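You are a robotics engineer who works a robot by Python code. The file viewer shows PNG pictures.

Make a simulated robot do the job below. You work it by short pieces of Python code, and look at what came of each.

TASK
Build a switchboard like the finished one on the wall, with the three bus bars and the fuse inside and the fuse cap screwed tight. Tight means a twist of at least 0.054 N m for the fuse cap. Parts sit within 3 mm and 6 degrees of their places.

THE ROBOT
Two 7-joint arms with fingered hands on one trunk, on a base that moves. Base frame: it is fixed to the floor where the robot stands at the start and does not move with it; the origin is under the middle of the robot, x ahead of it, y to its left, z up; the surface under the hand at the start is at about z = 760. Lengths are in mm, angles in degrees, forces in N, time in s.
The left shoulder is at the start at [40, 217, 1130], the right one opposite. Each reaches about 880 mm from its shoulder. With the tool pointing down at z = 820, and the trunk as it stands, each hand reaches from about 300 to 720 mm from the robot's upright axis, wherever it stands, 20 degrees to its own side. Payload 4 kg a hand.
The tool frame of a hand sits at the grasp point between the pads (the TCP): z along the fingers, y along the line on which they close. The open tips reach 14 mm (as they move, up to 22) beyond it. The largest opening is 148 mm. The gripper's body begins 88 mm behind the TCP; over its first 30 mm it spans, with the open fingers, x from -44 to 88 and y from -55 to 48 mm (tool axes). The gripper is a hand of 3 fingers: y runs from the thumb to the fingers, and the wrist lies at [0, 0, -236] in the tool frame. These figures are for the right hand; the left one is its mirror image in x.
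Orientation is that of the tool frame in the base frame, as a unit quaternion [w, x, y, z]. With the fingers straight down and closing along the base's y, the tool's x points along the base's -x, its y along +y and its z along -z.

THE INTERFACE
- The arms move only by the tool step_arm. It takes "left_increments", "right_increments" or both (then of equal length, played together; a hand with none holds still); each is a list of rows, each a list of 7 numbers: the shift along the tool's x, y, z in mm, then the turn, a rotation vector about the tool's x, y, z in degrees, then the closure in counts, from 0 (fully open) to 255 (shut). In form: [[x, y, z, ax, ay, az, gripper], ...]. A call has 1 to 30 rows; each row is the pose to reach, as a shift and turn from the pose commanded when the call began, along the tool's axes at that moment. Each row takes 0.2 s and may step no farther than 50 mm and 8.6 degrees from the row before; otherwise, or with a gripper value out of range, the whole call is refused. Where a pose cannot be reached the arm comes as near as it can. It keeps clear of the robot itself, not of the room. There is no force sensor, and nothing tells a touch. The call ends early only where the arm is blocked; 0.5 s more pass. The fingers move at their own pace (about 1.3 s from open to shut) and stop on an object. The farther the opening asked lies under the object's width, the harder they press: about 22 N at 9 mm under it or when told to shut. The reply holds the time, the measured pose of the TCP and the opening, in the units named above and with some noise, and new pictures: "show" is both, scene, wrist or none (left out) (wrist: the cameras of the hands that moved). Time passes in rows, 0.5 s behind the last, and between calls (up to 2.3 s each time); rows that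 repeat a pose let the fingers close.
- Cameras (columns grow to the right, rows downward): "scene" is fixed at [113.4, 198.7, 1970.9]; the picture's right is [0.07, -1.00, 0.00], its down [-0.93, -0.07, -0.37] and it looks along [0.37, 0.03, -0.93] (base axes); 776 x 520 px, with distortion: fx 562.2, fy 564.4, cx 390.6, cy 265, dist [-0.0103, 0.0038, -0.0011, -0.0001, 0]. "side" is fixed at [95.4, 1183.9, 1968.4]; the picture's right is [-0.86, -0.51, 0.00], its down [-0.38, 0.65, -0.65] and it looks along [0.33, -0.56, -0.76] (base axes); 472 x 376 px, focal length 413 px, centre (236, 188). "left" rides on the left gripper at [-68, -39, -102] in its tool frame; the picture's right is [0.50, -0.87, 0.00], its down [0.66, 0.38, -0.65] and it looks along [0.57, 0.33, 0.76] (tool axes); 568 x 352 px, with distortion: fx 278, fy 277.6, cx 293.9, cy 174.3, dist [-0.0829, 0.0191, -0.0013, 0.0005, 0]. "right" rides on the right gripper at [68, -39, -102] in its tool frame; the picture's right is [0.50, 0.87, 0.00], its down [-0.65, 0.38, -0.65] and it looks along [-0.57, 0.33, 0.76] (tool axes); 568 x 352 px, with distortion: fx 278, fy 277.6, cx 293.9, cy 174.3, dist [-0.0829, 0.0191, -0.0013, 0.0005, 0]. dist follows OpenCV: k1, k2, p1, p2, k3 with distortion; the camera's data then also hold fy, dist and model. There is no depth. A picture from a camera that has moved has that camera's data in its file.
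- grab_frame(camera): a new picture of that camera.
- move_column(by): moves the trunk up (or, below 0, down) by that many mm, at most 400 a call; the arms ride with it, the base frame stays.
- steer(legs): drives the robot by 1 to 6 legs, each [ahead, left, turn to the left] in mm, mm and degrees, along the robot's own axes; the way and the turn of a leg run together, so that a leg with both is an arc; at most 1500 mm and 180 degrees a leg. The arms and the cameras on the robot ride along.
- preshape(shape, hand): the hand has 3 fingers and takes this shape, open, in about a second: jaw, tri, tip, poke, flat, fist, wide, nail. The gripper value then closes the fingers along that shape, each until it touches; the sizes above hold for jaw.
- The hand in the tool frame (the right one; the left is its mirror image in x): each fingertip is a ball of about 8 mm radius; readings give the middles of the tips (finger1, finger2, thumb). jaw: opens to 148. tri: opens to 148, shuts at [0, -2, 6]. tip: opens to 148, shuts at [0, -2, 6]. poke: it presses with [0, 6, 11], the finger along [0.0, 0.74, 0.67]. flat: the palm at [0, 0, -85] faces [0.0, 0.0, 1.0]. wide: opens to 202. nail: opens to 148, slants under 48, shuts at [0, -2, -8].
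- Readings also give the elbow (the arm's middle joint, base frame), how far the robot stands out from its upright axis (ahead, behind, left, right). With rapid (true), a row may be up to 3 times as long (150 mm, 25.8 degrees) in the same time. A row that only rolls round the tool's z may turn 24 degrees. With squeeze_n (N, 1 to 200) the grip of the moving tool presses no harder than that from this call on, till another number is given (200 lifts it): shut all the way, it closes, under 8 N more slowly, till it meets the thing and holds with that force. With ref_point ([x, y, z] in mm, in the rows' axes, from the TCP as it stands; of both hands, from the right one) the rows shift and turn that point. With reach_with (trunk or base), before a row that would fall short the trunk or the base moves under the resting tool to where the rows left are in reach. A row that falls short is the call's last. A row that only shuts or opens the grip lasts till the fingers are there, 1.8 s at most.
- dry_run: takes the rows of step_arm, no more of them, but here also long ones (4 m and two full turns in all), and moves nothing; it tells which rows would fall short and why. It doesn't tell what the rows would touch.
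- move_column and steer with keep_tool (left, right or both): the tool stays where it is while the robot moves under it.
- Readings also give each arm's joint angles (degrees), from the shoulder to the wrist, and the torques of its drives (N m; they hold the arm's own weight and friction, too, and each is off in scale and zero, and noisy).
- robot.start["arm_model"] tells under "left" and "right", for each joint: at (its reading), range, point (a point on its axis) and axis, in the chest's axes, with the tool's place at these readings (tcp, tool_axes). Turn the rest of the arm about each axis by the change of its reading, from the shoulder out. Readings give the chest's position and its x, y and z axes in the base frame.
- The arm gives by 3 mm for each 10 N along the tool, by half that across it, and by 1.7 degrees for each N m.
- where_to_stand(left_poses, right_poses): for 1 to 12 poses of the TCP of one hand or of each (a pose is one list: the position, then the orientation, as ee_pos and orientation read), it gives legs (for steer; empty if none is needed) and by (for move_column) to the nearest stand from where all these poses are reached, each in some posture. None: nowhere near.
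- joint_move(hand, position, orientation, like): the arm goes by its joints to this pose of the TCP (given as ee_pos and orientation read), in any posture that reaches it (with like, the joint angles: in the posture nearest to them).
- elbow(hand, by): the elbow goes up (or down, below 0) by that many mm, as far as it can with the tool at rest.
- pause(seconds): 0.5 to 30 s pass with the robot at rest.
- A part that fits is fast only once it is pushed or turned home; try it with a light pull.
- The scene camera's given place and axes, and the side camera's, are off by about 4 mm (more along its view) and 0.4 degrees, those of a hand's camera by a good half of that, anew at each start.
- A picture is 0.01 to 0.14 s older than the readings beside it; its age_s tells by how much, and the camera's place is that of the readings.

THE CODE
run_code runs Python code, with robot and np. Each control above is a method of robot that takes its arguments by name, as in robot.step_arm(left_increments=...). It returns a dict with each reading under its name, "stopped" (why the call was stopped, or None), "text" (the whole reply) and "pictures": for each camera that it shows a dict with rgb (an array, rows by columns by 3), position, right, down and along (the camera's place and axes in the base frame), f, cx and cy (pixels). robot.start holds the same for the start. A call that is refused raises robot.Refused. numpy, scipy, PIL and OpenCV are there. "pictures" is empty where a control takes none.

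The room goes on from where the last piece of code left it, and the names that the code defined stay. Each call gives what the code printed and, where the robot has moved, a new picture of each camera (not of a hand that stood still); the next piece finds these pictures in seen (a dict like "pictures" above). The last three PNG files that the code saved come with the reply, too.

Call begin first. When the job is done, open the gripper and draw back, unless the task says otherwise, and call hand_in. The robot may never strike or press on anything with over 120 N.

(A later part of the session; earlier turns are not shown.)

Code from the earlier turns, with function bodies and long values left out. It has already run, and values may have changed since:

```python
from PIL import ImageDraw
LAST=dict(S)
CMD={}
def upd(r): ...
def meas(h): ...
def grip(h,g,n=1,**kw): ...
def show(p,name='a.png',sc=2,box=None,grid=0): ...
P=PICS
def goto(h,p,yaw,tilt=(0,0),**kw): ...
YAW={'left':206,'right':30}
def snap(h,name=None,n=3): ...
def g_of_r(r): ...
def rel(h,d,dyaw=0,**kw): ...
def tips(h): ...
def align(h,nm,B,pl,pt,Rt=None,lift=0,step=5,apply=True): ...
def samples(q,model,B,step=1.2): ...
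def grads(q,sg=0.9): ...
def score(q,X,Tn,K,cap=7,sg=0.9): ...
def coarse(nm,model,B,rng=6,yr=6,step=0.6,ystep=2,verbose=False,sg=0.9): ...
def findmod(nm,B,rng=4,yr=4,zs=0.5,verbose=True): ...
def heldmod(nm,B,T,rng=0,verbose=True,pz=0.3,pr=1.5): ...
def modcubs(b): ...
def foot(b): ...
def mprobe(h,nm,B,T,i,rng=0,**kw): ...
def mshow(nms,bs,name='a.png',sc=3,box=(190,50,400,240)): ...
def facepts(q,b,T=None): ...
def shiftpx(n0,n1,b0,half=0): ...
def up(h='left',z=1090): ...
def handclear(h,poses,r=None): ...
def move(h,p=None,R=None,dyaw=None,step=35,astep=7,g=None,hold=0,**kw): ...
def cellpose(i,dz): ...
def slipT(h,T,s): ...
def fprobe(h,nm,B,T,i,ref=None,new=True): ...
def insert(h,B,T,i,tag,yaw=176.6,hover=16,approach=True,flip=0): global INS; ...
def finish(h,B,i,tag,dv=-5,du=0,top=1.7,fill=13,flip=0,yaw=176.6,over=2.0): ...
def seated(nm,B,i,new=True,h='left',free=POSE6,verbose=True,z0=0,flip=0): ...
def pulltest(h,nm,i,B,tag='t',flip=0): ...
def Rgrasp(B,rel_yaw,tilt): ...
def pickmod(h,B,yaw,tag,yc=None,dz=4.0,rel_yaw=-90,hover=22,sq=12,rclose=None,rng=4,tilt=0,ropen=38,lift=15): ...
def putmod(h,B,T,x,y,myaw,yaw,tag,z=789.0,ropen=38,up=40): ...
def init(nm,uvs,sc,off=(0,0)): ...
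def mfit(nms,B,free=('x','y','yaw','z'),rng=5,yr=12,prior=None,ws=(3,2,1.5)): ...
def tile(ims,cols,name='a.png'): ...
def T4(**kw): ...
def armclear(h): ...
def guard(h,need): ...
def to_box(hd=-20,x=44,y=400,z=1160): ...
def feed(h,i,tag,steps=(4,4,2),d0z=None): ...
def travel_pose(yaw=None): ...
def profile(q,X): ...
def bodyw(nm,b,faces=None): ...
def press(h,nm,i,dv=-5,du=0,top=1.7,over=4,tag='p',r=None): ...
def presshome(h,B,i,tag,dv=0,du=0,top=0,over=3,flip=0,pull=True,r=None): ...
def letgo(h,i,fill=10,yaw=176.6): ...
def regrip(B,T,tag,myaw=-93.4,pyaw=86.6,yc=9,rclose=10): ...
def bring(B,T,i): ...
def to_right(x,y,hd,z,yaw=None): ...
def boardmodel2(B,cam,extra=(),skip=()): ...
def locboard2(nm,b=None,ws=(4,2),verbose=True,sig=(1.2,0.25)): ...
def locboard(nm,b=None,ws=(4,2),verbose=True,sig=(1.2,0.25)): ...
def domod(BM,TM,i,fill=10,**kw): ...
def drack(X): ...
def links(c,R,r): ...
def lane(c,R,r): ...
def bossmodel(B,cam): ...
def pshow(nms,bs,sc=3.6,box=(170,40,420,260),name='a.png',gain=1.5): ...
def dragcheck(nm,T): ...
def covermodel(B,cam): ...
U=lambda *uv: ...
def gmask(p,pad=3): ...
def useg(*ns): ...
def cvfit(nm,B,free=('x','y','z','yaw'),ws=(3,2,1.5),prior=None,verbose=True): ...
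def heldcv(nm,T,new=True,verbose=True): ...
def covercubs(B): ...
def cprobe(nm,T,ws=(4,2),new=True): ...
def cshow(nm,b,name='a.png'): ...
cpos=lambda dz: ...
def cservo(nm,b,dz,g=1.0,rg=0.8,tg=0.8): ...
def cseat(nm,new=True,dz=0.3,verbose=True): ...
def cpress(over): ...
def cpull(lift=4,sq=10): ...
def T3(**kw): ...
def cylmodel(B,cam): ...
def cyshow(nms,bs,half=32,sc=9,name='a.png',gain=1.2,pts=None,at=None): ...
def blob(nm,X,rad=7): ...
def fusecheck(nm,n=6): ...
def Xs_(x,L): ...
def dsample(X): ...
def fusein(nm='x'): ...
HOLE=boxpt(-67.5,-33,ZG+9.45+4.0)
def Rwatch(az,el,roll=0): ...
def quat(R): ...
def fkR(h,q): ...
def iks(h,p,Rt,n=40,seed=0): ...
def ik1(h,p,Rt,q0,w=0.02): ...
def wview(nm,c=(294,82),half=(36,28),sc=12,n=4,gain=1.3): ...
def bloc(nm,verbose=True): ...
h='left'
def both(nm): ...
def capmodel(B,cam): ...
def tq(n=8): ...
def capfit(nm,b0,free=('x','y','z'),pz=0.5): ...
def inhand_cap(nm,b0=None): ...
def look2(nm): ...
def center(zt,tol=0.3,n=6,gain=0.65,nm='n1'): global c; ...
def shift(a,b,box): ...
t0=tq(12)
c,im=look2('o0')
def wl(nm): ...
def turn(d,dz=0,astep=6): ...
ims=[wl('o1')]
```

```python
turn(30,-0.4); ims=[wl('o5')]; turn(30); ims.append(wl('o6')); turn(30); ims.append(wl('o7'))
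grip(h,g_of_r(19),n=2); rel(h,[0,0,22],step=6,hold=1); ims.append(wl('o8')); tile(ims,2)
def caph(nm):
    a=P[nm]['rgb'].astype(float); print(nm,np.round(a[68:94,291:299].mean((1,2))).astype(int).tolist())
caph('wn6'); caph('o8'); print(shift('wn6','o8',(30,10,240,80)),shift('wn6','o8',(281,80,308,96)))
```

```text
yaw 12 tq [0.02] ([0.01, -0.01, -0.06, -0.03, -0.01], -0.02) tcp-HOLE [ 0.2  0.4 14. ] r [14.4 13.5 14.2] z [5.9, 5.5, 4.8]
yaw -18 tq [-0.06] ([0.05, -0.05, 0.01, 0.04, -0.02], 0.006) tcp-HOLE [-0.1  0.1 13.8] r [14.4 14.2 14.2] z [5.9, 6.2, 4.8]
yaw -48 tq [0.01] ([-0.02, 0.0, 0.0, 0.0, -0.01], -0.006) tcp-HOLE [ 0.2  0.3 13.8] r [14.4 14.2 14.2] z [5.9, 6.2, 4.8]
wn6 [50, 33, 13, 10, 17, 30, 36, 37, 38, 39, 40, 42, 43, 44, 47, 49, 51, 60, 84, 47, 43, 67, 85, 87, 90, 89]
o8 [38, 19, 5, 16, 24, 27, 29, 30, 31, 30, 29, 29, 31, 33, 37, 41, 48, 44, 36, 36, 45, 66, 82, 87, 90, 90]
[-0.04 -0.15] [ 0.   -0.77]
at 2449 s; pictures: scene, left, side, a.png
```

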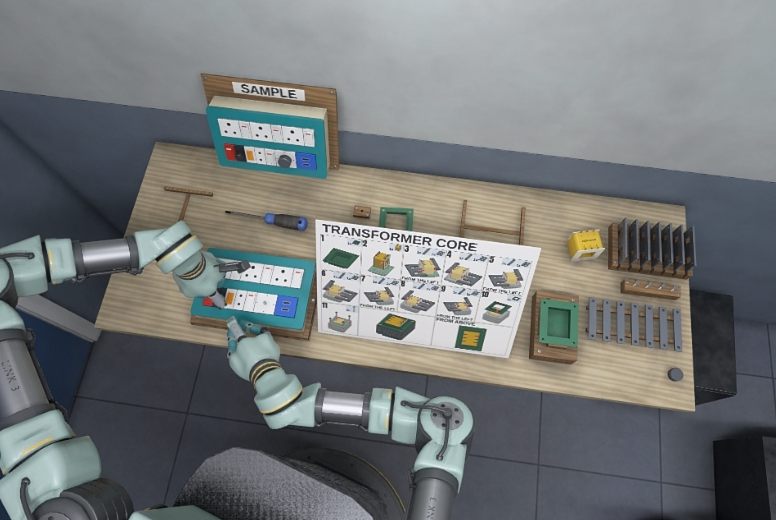

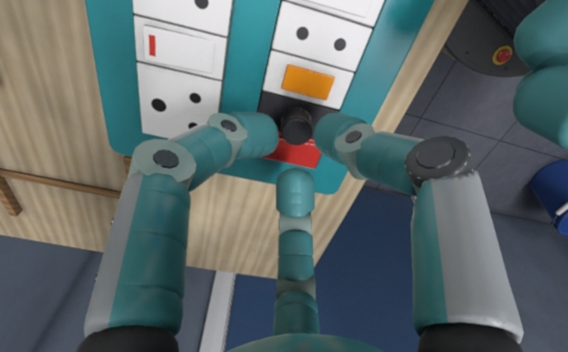

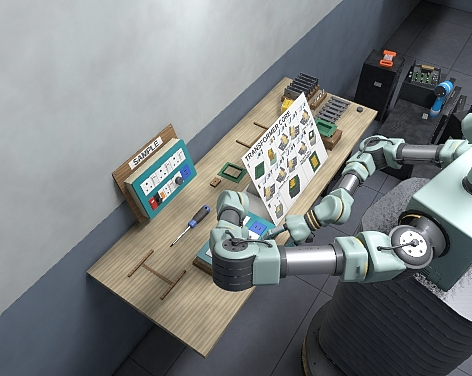

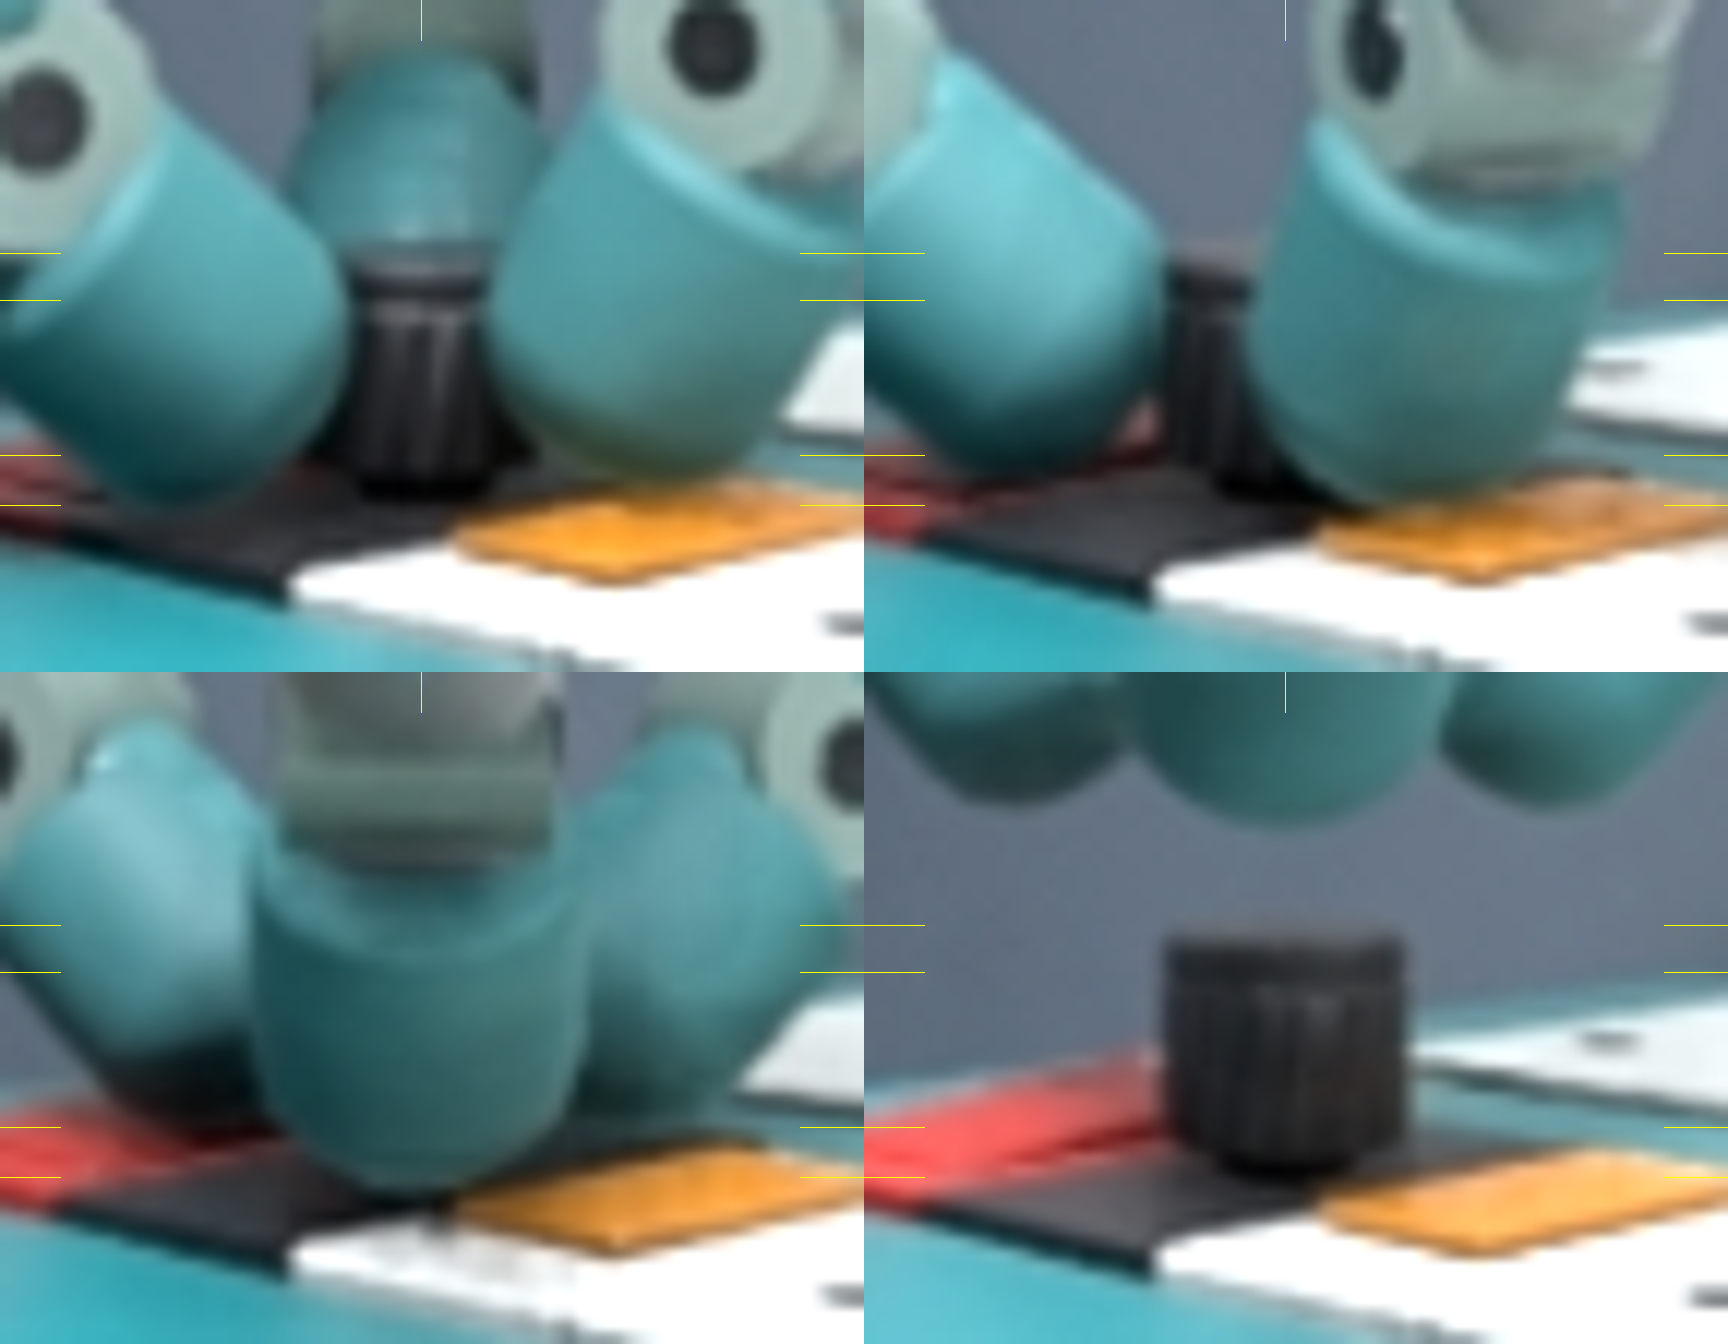

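```python
PC=HOLE+[0.59,-1.15,15.9]
def stroke(nm,y0=162,pieces=(70,70,70),sq=6,z=0):
    goto(h,np.r_[PC[:2],CMD[h][0][2]],y0); goto(h,PC+[0,0,z],y0,step=5,hold=1)
    grip(h,255,n=4,squeeze_n=sq)
    for d in pieces: turn(d)
    grip(h,g_of_r(19),n=2); rel(h,[0,0,20],step=6,hold=1); im=wl(nm); caph(nm); print('board',shift('wn6',nm,(30,10,240,80)),'cap',shift('wn6',nm,(281,80,308,96))); return im
im=stroke('o9'); tile([im],1)
```

```text
yaw 92 tq [0.01] ([0.0, 0.01, 0.0, 0.0, -0.01], 0.0) tcp-HOLE [ 0.4 -1.4 13.7] r [12.7 14.6 14. ] z [4.2, 5.3, 5.2]
yaw 22 tq [0.02] ([0.03, 0.04, 0.03, 0.04, 0.07], 0.042) tcp-HOLE [ 0.3 -1.8 13.9] r [13.7 14.6 14. ] z [6.1, 5.3, 5.2]
yaw -48 tq [-0.07] ([0.01, -0.01, 0.04, 0.05, -0.02], 0.014) tcp-HOLE [ 1.7  1.6 13.7] r [13.7 14.3 13.3] z [6.1, 5.3, 5.1]
o9 [39, 29, 22, 25, 27, 29, 31, 32, 31, 30, 30, 31, 32, 34, 39, 46, 44, 36, 37, 48, 66, 83, 90, 95, 96, 96]
board [0.06 0.01] cap [ 0.01 -1.48]
at 2479 s; pictures: scene, side, a.png
```

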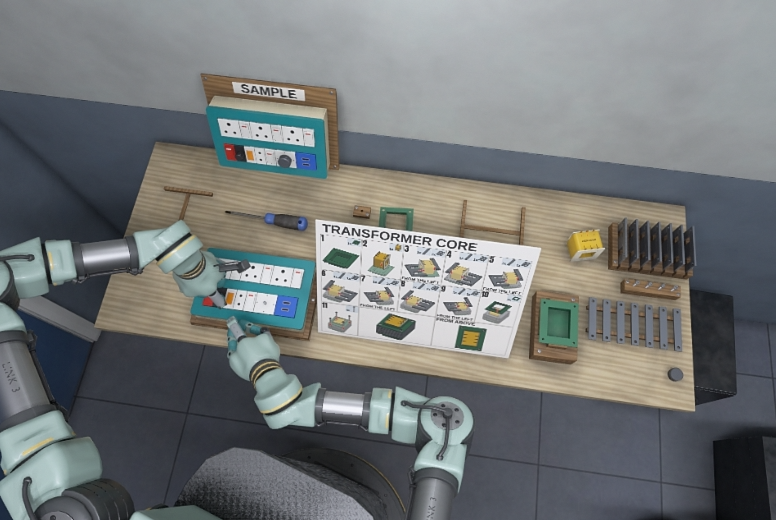

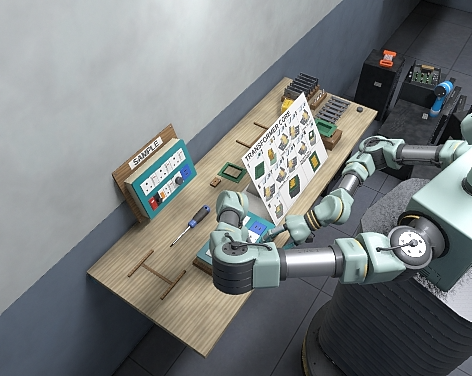

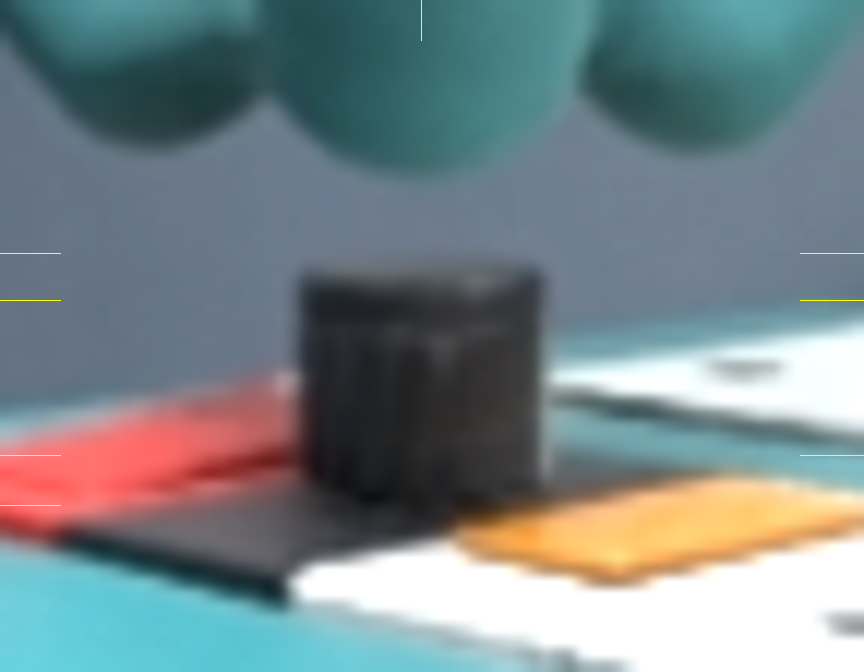

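```python
im=stroke('o10',pieces=(35,)*6); tile([im],1)
```

```text
yaw 127 tq [0.0] ([0.0, -0.03, -0.04, -0.01, 0.08], 0.0) tcp-HOLE [ 1.7 -0.3 14.6] r [14.8 14.2 13.7] z [6.0, 6.4, 5.8]
yaw 92 tq [0.0] ([0.05, 0.01, -0.01, -0.03, -0.02], 0.0) tcp-HOLE [ 1.3 -0.4 14.9] r [14.5 14.2 13.7] z [5.5, 6.4, 5.8]
yaw 57 tq [-0.01] ([-0.05, 0.03, -0.02, -0.01, 0.02], -0.006) tcp-HOLE [ 1.   0.1 13.2] r [14.5 14.2 13.7] z [5.5, 6.4, 5.8]
yaw 22 tq [-0.03] ([0.09, 0.04, 0.06, 0.04, 0.05], 0.056) tcp-HOLE [ 1.1  0.4 13.2] r [14.5 14.2 13.7] z [5.5, 6.4, 5.8]
yaw -13 tq [0.02] ([-0.04, 0.0, -0.01, 0.01, -0.08], -0.024) tcp-HOLE [ 1.6 -0.8 14.4] r [14.5 14.2 13.7] z [5.5, 6.4, 5.8]
yaw -48 tq [-0.05] ([0.02, -0.01, 0.04, -0.02, 0.0], 0.006) tcp-HOLE [ 1.4 -0.5 14.5] r [14.5 14.2 13.7] z [5.5, 6.4, 5.8]
o10 [32, 21, 20, 21, 23, 25, 26, 26, 27, 27, 27, 27, 28, 31, 39, 32, 27, 31, 47, 64, 77, 84, 90, 91, 90, 90]
board [0.31 0.12] cap [-0.27 -2.61]
at 2518 s; pictures: scene, side, a.png
```

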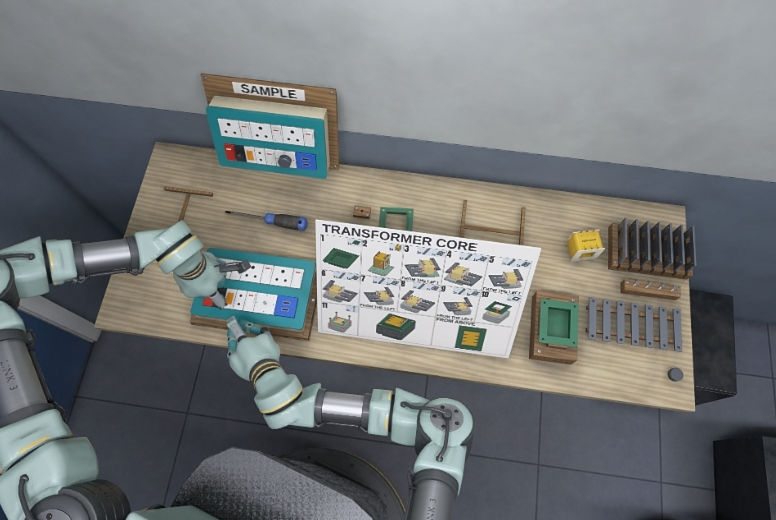

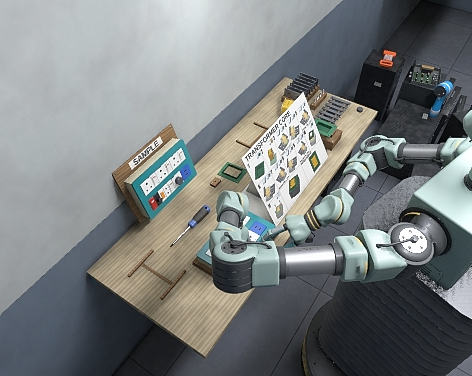

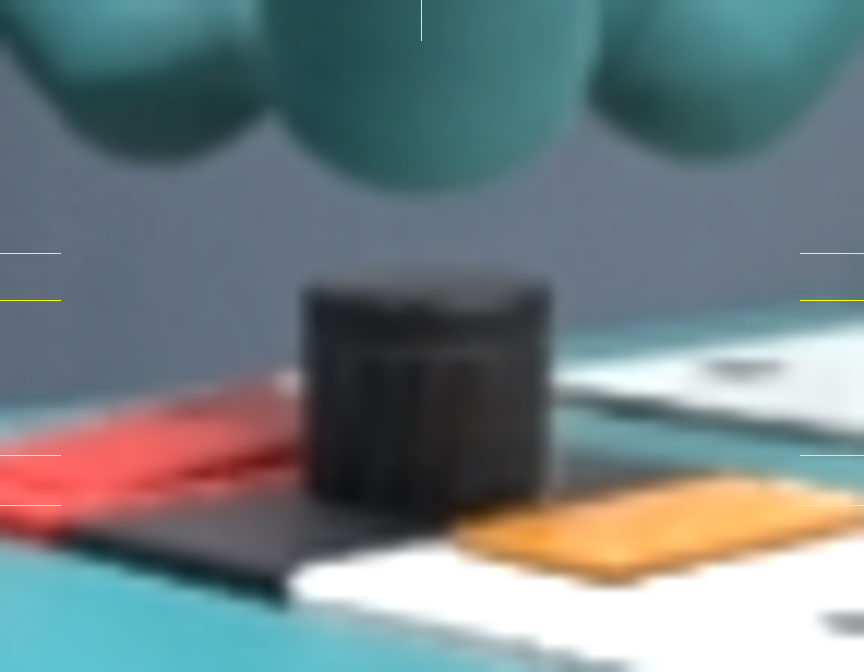

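```python
def tqm(n=10):
    v=[]
    for i in range(n):
        r=upd(robot.pause(seconds=0.5)); v.append(r['left_joint torques'][6])
    return np.array(v)
def fine(nm,y0=118,y1=46,d=12,sq=6,z=-0.5,lim=0.09,n=6):
    goto(h,np.r_[PC[:2],CMD[h][0][2]],y0); goto(h,PC+[0,0,z],y0,step=5,hold=1)
    grip(h,255,n=4,squeeze_n=sq); print('gripped tq %.3f'%tqm(6).mean(),'tcp-HOLE',np.round(meas(h)[0]-HOLE,1)); tips(h)
    while YAW[h]>y1+1:
        rel(h,[0,0,0],dyaw=-d,astep=4); v=np.r_[LAST['left_joint torques'][6],tqm(n)]
        print('yaw',YAW[h],'tq',v,'mean %.3f'%v.mean(),'r',np.round([np.hypot(*t[:2]) for t in LAST['left_fingertips']],1))
        if abs(v.mean()-0.007)>lim: return True
    return False
def letgo(nm):
    grip(h,g_of_r(19),n=2); rel(h,[0,0,20],step=6,hold=1); im=wl(nm); caph(nm); print('board',shift('wn6',nm,(30,10,240,80)),'cap',shift('o10',nm,(281,78,308,94))); return im
t=fine('o11'); print(t)
if not t: tile([letgo('o11')],1)
```

```text
gripped tq 0.013 tcp-HOLE [ 2. -1. 14.]
  w 15.2 tips [[-12.8, 7.2, 5.7], [12.5, 7.0, 5.5], [-0.2, -13.6, 5.1]] r [14.69 14.33 13.6 ] tcp-cmd [ 1.44  0.17 -1.43]
yaw 106 tq [-0.02  0.07  0.01  0.01  0.02  0.04  0.03] mean 0.023 r [14.7 13.4 14.8]
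yaw 94 tq [-0.05 -0.03  0.02  0.01 -0.05 -0.02 -0.01] mean -0.019 r [14.7 13.4 14.5]
yaw 82 tq [-0.01  0.03  0.03 -0.01  0.03  0.    0.06] mean 0.019 r [14.7 13.4 14.5]
yaw 70 tq [ 0.    0.08 -0.02 -0.01 -0.03  0.09  0.04] mean 0.021 r [14.7 13.  14.5]
yaw 58 tq [-0.01  0.01 -0.01  0.04  0.02  0.    0.  ] mean 0.007 r [14.7 13.  14.5]
yaw 46 tq [-0.04 -0.02 -0.02 -0.01 -0.03  0.03  0.01] mean -0.011 r [14.1 13.6 14.5]
False
o11 [33, 20, 19, 21, 23, 25, 28, 30, 31, 31, 32, 32, 32, 35, 40, 33, 27, 36, 60, 79, 85, 89, 92, 92, 92, 92]
board [0.49 0.14] cap [ 0.25 -0.45]
at 2557 s; pictures: scene, left, side, a.png
```

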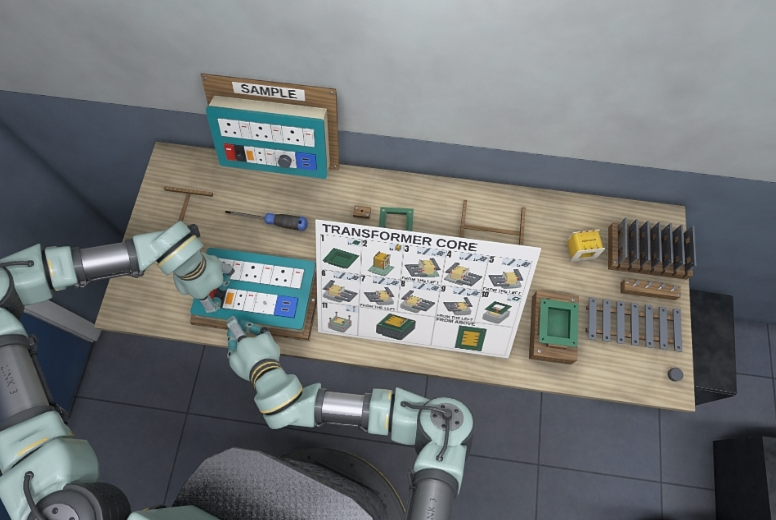

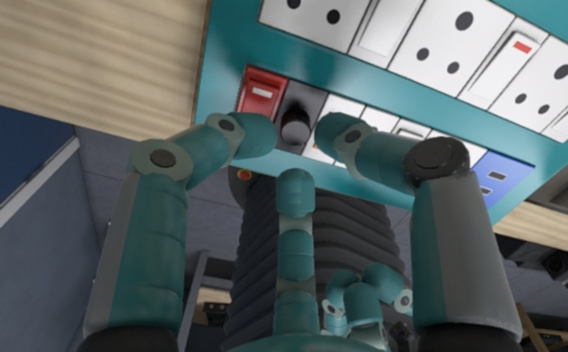

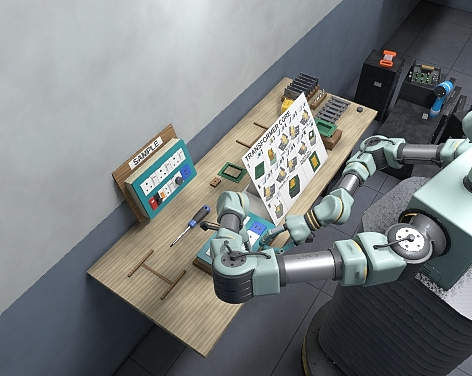

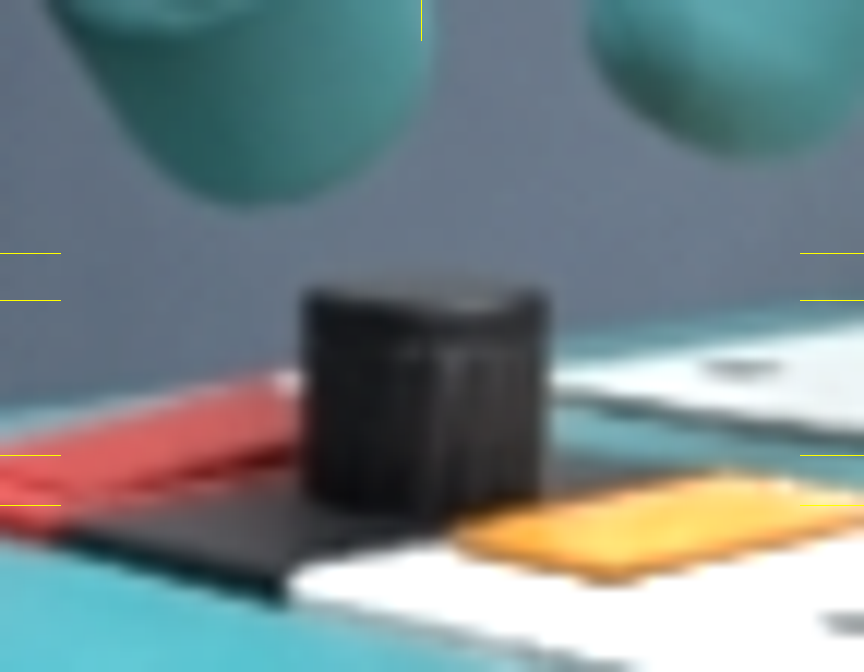

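```python
t=fine('o12',z=-0.8); print(t)
if not t: tile([letgo('o12')],1)
```

```text
gripped tq 0.037 tcp-HOLE [-0.3  1.  14.5]
  w 15.4 tips [[-12.6, 8.4, 5.3], [12.1, 8.3, 4.9], [0.0, -12.4, 4.7]] r [15.14 14.67 12.4 ] tcp-cmd [-0.86  2.17 -0.63]
yaw 106 tq [-0.02 -0.02 -0.01  0.03  0.02  0.02  0.  ] mean 0.003 r [14.6 13.9 12.4]
yaw 94 tq [ 0.   -0.01  0.01  0.05 -0.03 -0.02 -0.03] mean -0.004 r [14.5 13.9 12.4]
yaw 82 tq [-0.08  0.02 -0.03 -0.02  0.02 -0.04 -0.05] mean -0.026 r [13.9 14.1 12.4]
yaw 70 tq [-0.11  0.02  0.03 -0.01 -0.08  0.03 -0.05] mean -0.024 r [13.6 13.3 13.4]
yaw 58 tq [-0.02 -0.04 -0.02  0.06  0.    0.01 -0.05] mean -0.009 r [15.1 14.7 14.2]
yaw 46 tq [-0.01  0.06 -0.03 -0.01 -0.04  0.06 -0.02] mean 0.001 r [14.6 13.1 13.1]
False
o12 [29, 20, 20, 21, 23, 25, 27, 29, 30, 29, 29, 30, 31, 34, 39, 32, 27, 33, 53, 78, 83, 87, 90, 90, 90, 90]
board [0.59 0.1 ] cap [ 0.85 -0.46]
at 2594 s; pictures: scene, side, a.png
```

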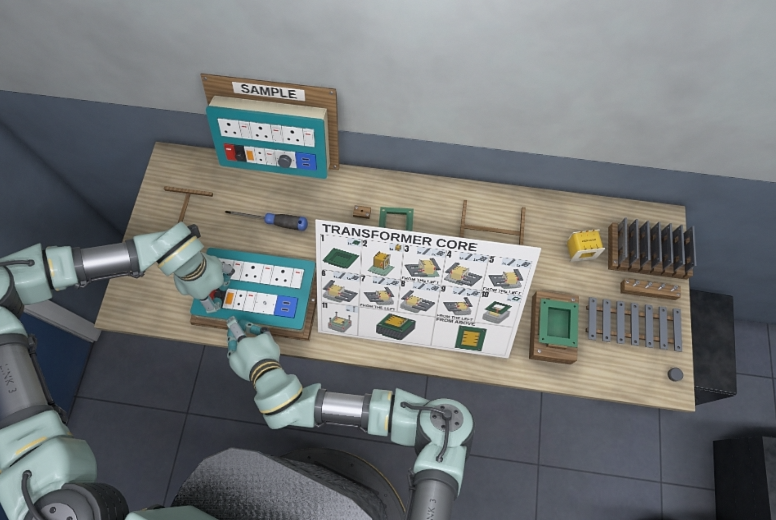

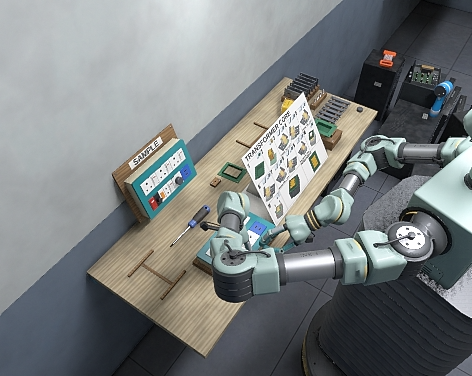

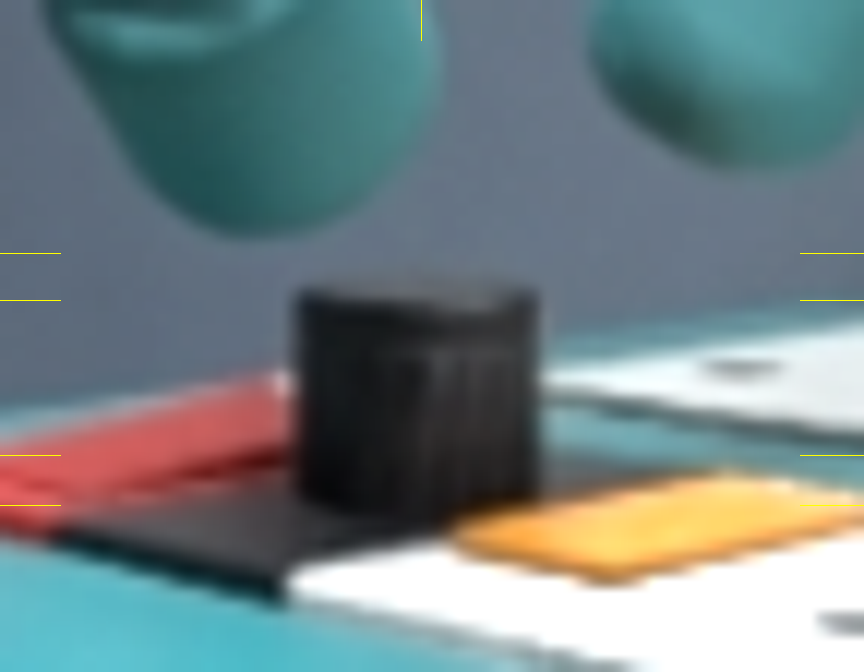

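```python
def twist(sq,y0=112,n=14,d=3,z=-1.2):
    goto(h,np.r_[PC[:2],CMD[h][0][2]],y0); goto(h,PC+[0,0,z],y0,step=5,hold=1)
    z0=tqm(14).mean()
    grip(h,255,n=4,squeeze_n=sq); print('zero %.3f gripped %.3f'%(z0,tqm(8).mean()),'tcp-HOLE',np.round(meas(h)[0]-HOLE,1)); tips(h)
    v=[]
    for i in range(n):
        rel(h,[0,0,0],dyaw=-d,astep=4); v.append(LAST['left_joint torques'][6])
        if len(v)>=3 and abs(np.mean(v[-3:])-z0)>0.25: break
    v=np.array(v); print('after each step',v,'mean-zero %.3f'%(v[len(v)//3:].mean()-z0)); w=tqm(10); print('at rest',w,'mean-zero %.3f'%(w.mean()-z0)); tips(h)
    return v
v=twist(12); im=wl('o13'); snap(h,'o13l'); tile([im,show(P['o13l'],None,12,(258,120,330,176))],2)
```

```text
zero 0.005 gripped 0.009 tcp-HOLE [-0.6 -0.4 13.1]
  w 14.0 tips [[-10.9, 6.5, 5.7], [11.5, 5.8, 4.3], [0.0, -13.9, 5.1]] r [12.69 12.88 13.9 ] tcp-cmd [-1.16  0.77 -1.63]
after each step [-0.02  0.03 -0.06 -0.12 -0.09 -0.1  -0.1  -0.07 -0.12 -0.07 -0.14 -0.09 -0.08 -0.08] mean-zero -0.099
at rest [-0.02 -0.1  -0.08 -0.07 -0.02 -0.08 -0.08 -0.09 -0.06 -0.08] mean-zero -0.073
  w 13.4 tips [[-12.1, 7.0, 6.3], [11.1, 6.2, 5.6], [0.9, -12.5, 4.2]] r [13.98 12.71 12.53] tcp-cmd [ 1.44 -0.03 -2.03]
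at 2627 s; pictures: scene, left, side, a.png
```

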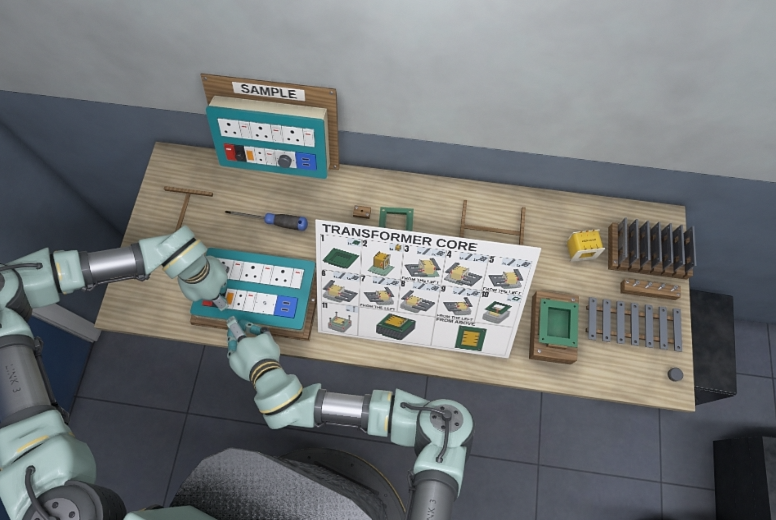

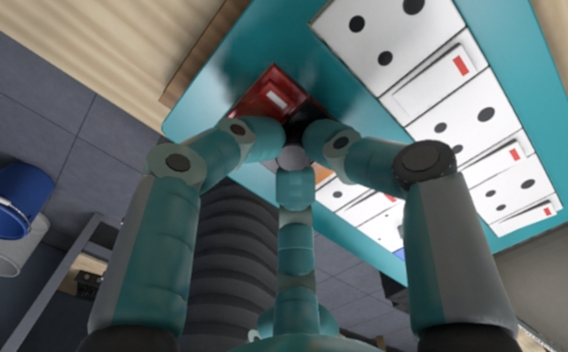

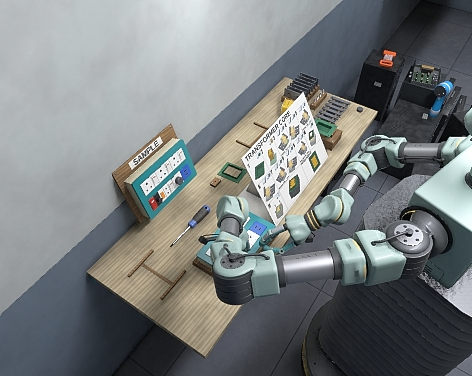

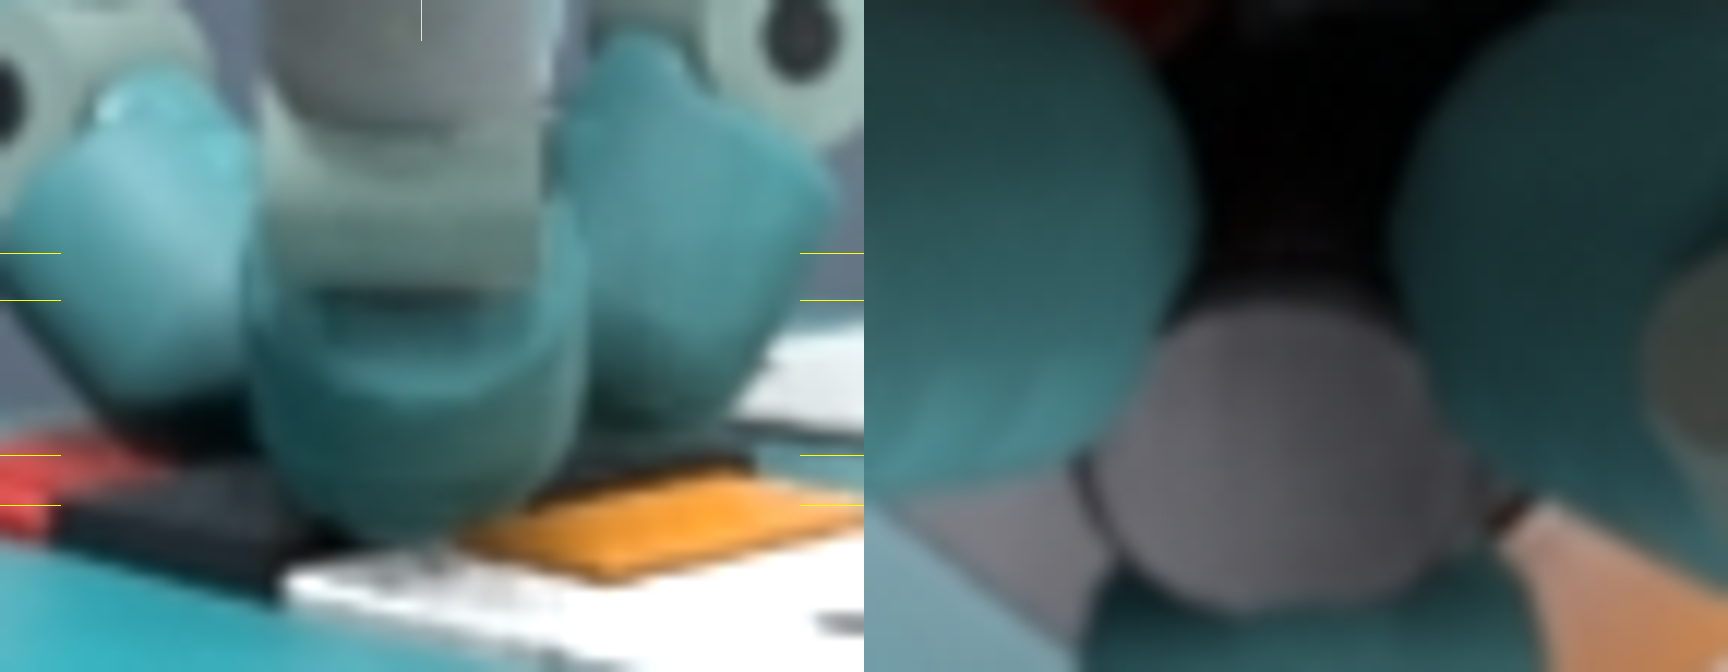

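```python
im=letgo('o14'); snap(h,'o14l'); 
a=show(P['o12'],None,9,(250,50,350,105)).rotate(180); b=show(P['o14'],None,9,(250,50,350,105)).rotate(180); c_=show(P['w0'],None,9,(250,50,350,105)).rotate(180)
tile([a,b,c_,show(P['o14l'],None,5,(204,70,384,169))],2)
```

```text
o14 [32, 18, 18, 20, 20, 22, 24, 27, 28, 29, 30, 31, 34, 40, 41, 32, 29, 39, 56, 76, 80, 86, 88, 88, 87, 80]
board [0.95 0.07] cap [ 1.23 -0.56]
at 2631 s; pictures: scene, left, side, a.png
```

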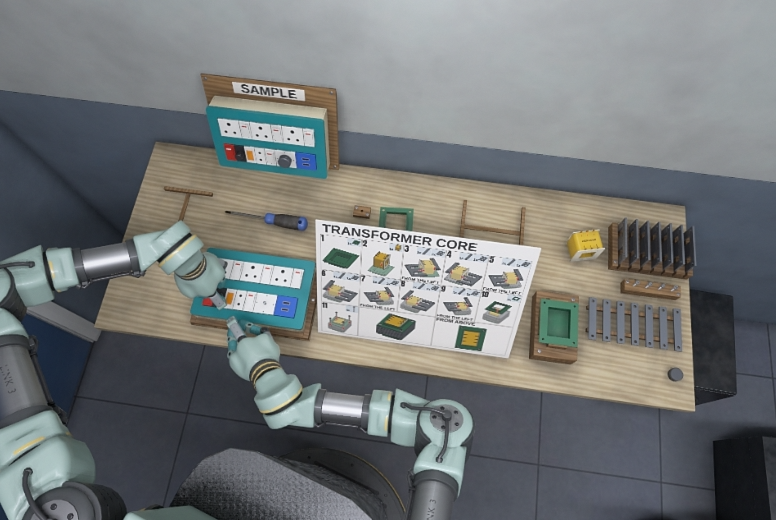

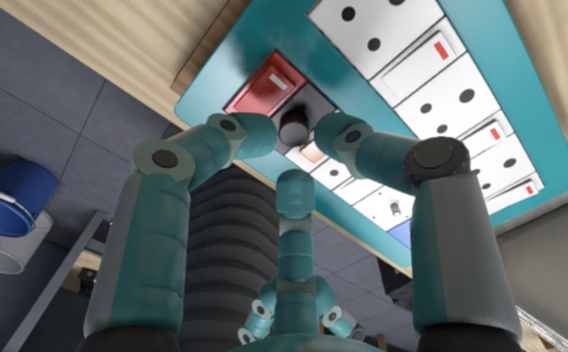

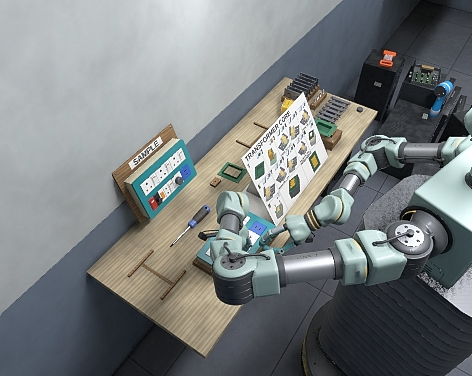

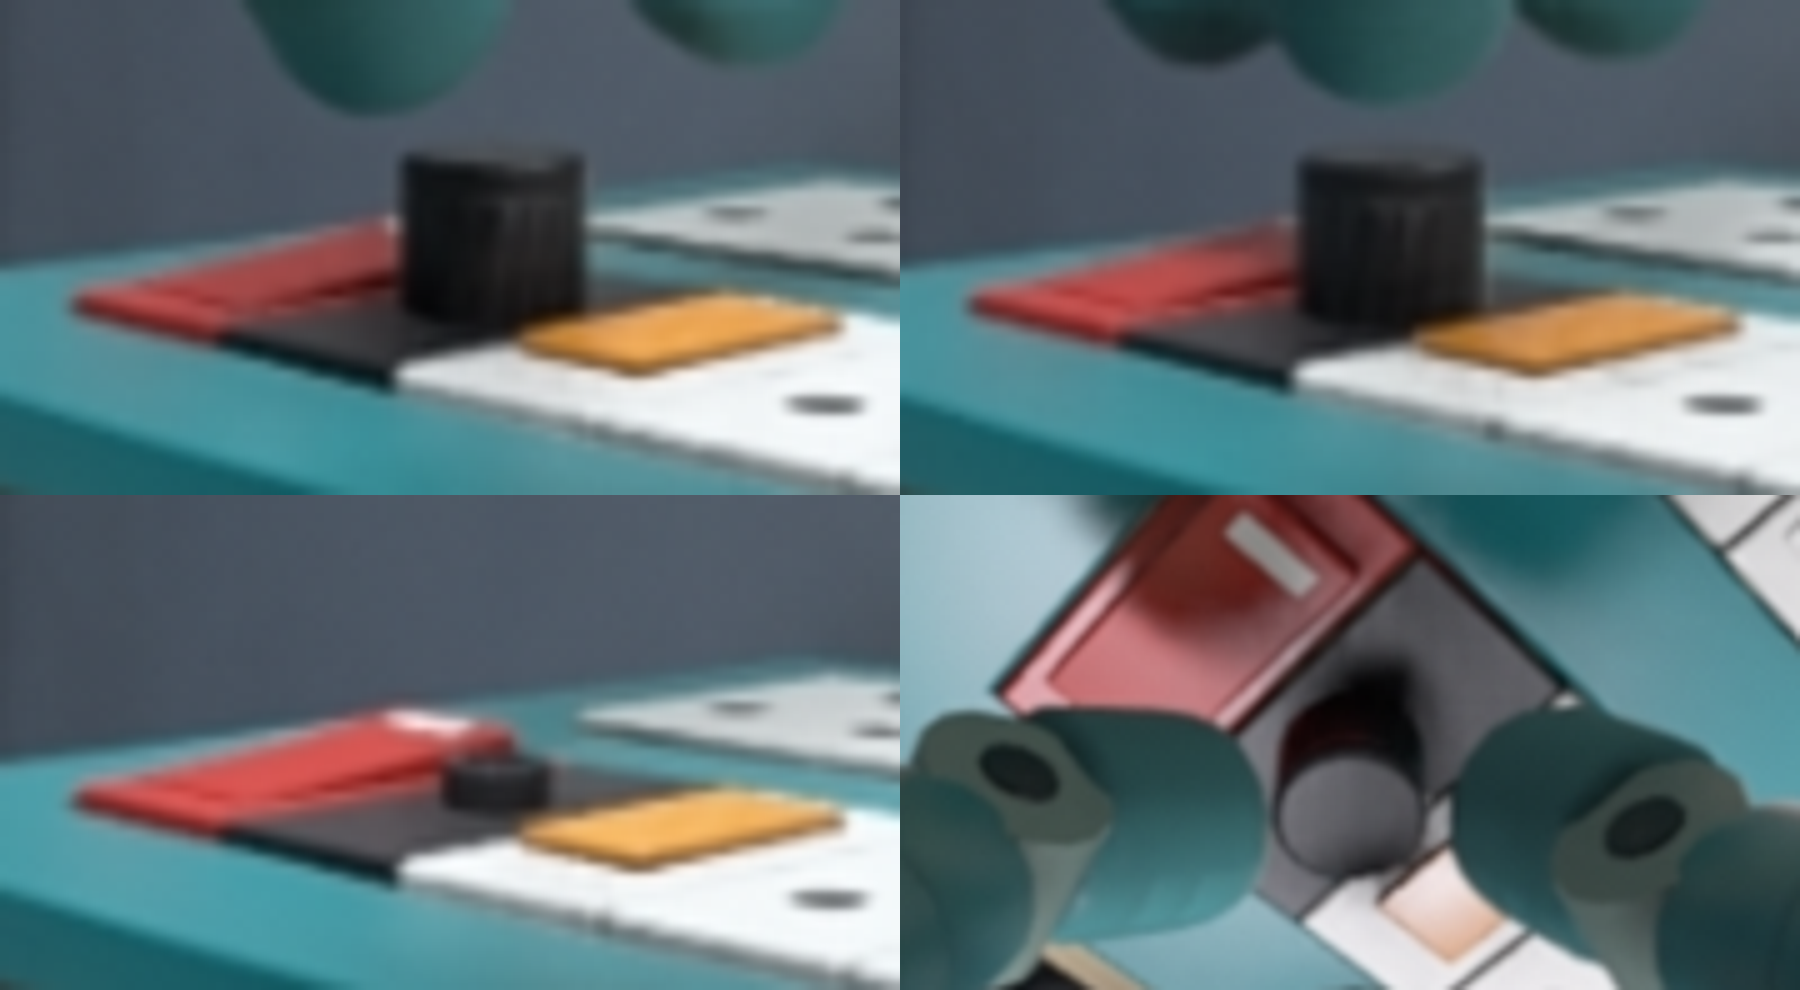

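```python
def wide(nm):
    snap('right',nm,n=3); a=np.clip(P[nm]['rgb']*1.4,0,255).astype(np.uint8); return show(a,None,5,(240,25,400,105)).rotate(180)
goto(h,np.r_[PC[:2],CMD[h][0][2]],102); goto(h,PC+[0,0,-1.2],102,step=5,hold=1); ims=[wide('u0')]
grip(h,255,n=4,squeeze_n=6); ims.append(wide('u1'))
for i in range(2):
    rel(h,[0,0,1.2],step=0.6,hold=1); ims.append(wide('u%d'%(i+2)))
for nm in ('u1','u2','u3'): print(nm,'box corner',shift('u0',nm,(345,50,385,80)),'lamp side',shift('u0',nm,(180,35,255,62)))
tile(ims,2)
```

```text
u1 box corner [-0.12  0.01] lamp side [-0.06 -0.03]
u2 box corner [0.1  0.09] lamp side [0.25 0.09]
u3 box corner [0.07 0.12] lamp side [0.18 0.08]
at 2639 s; pictures: scene, left, side, a.png
```

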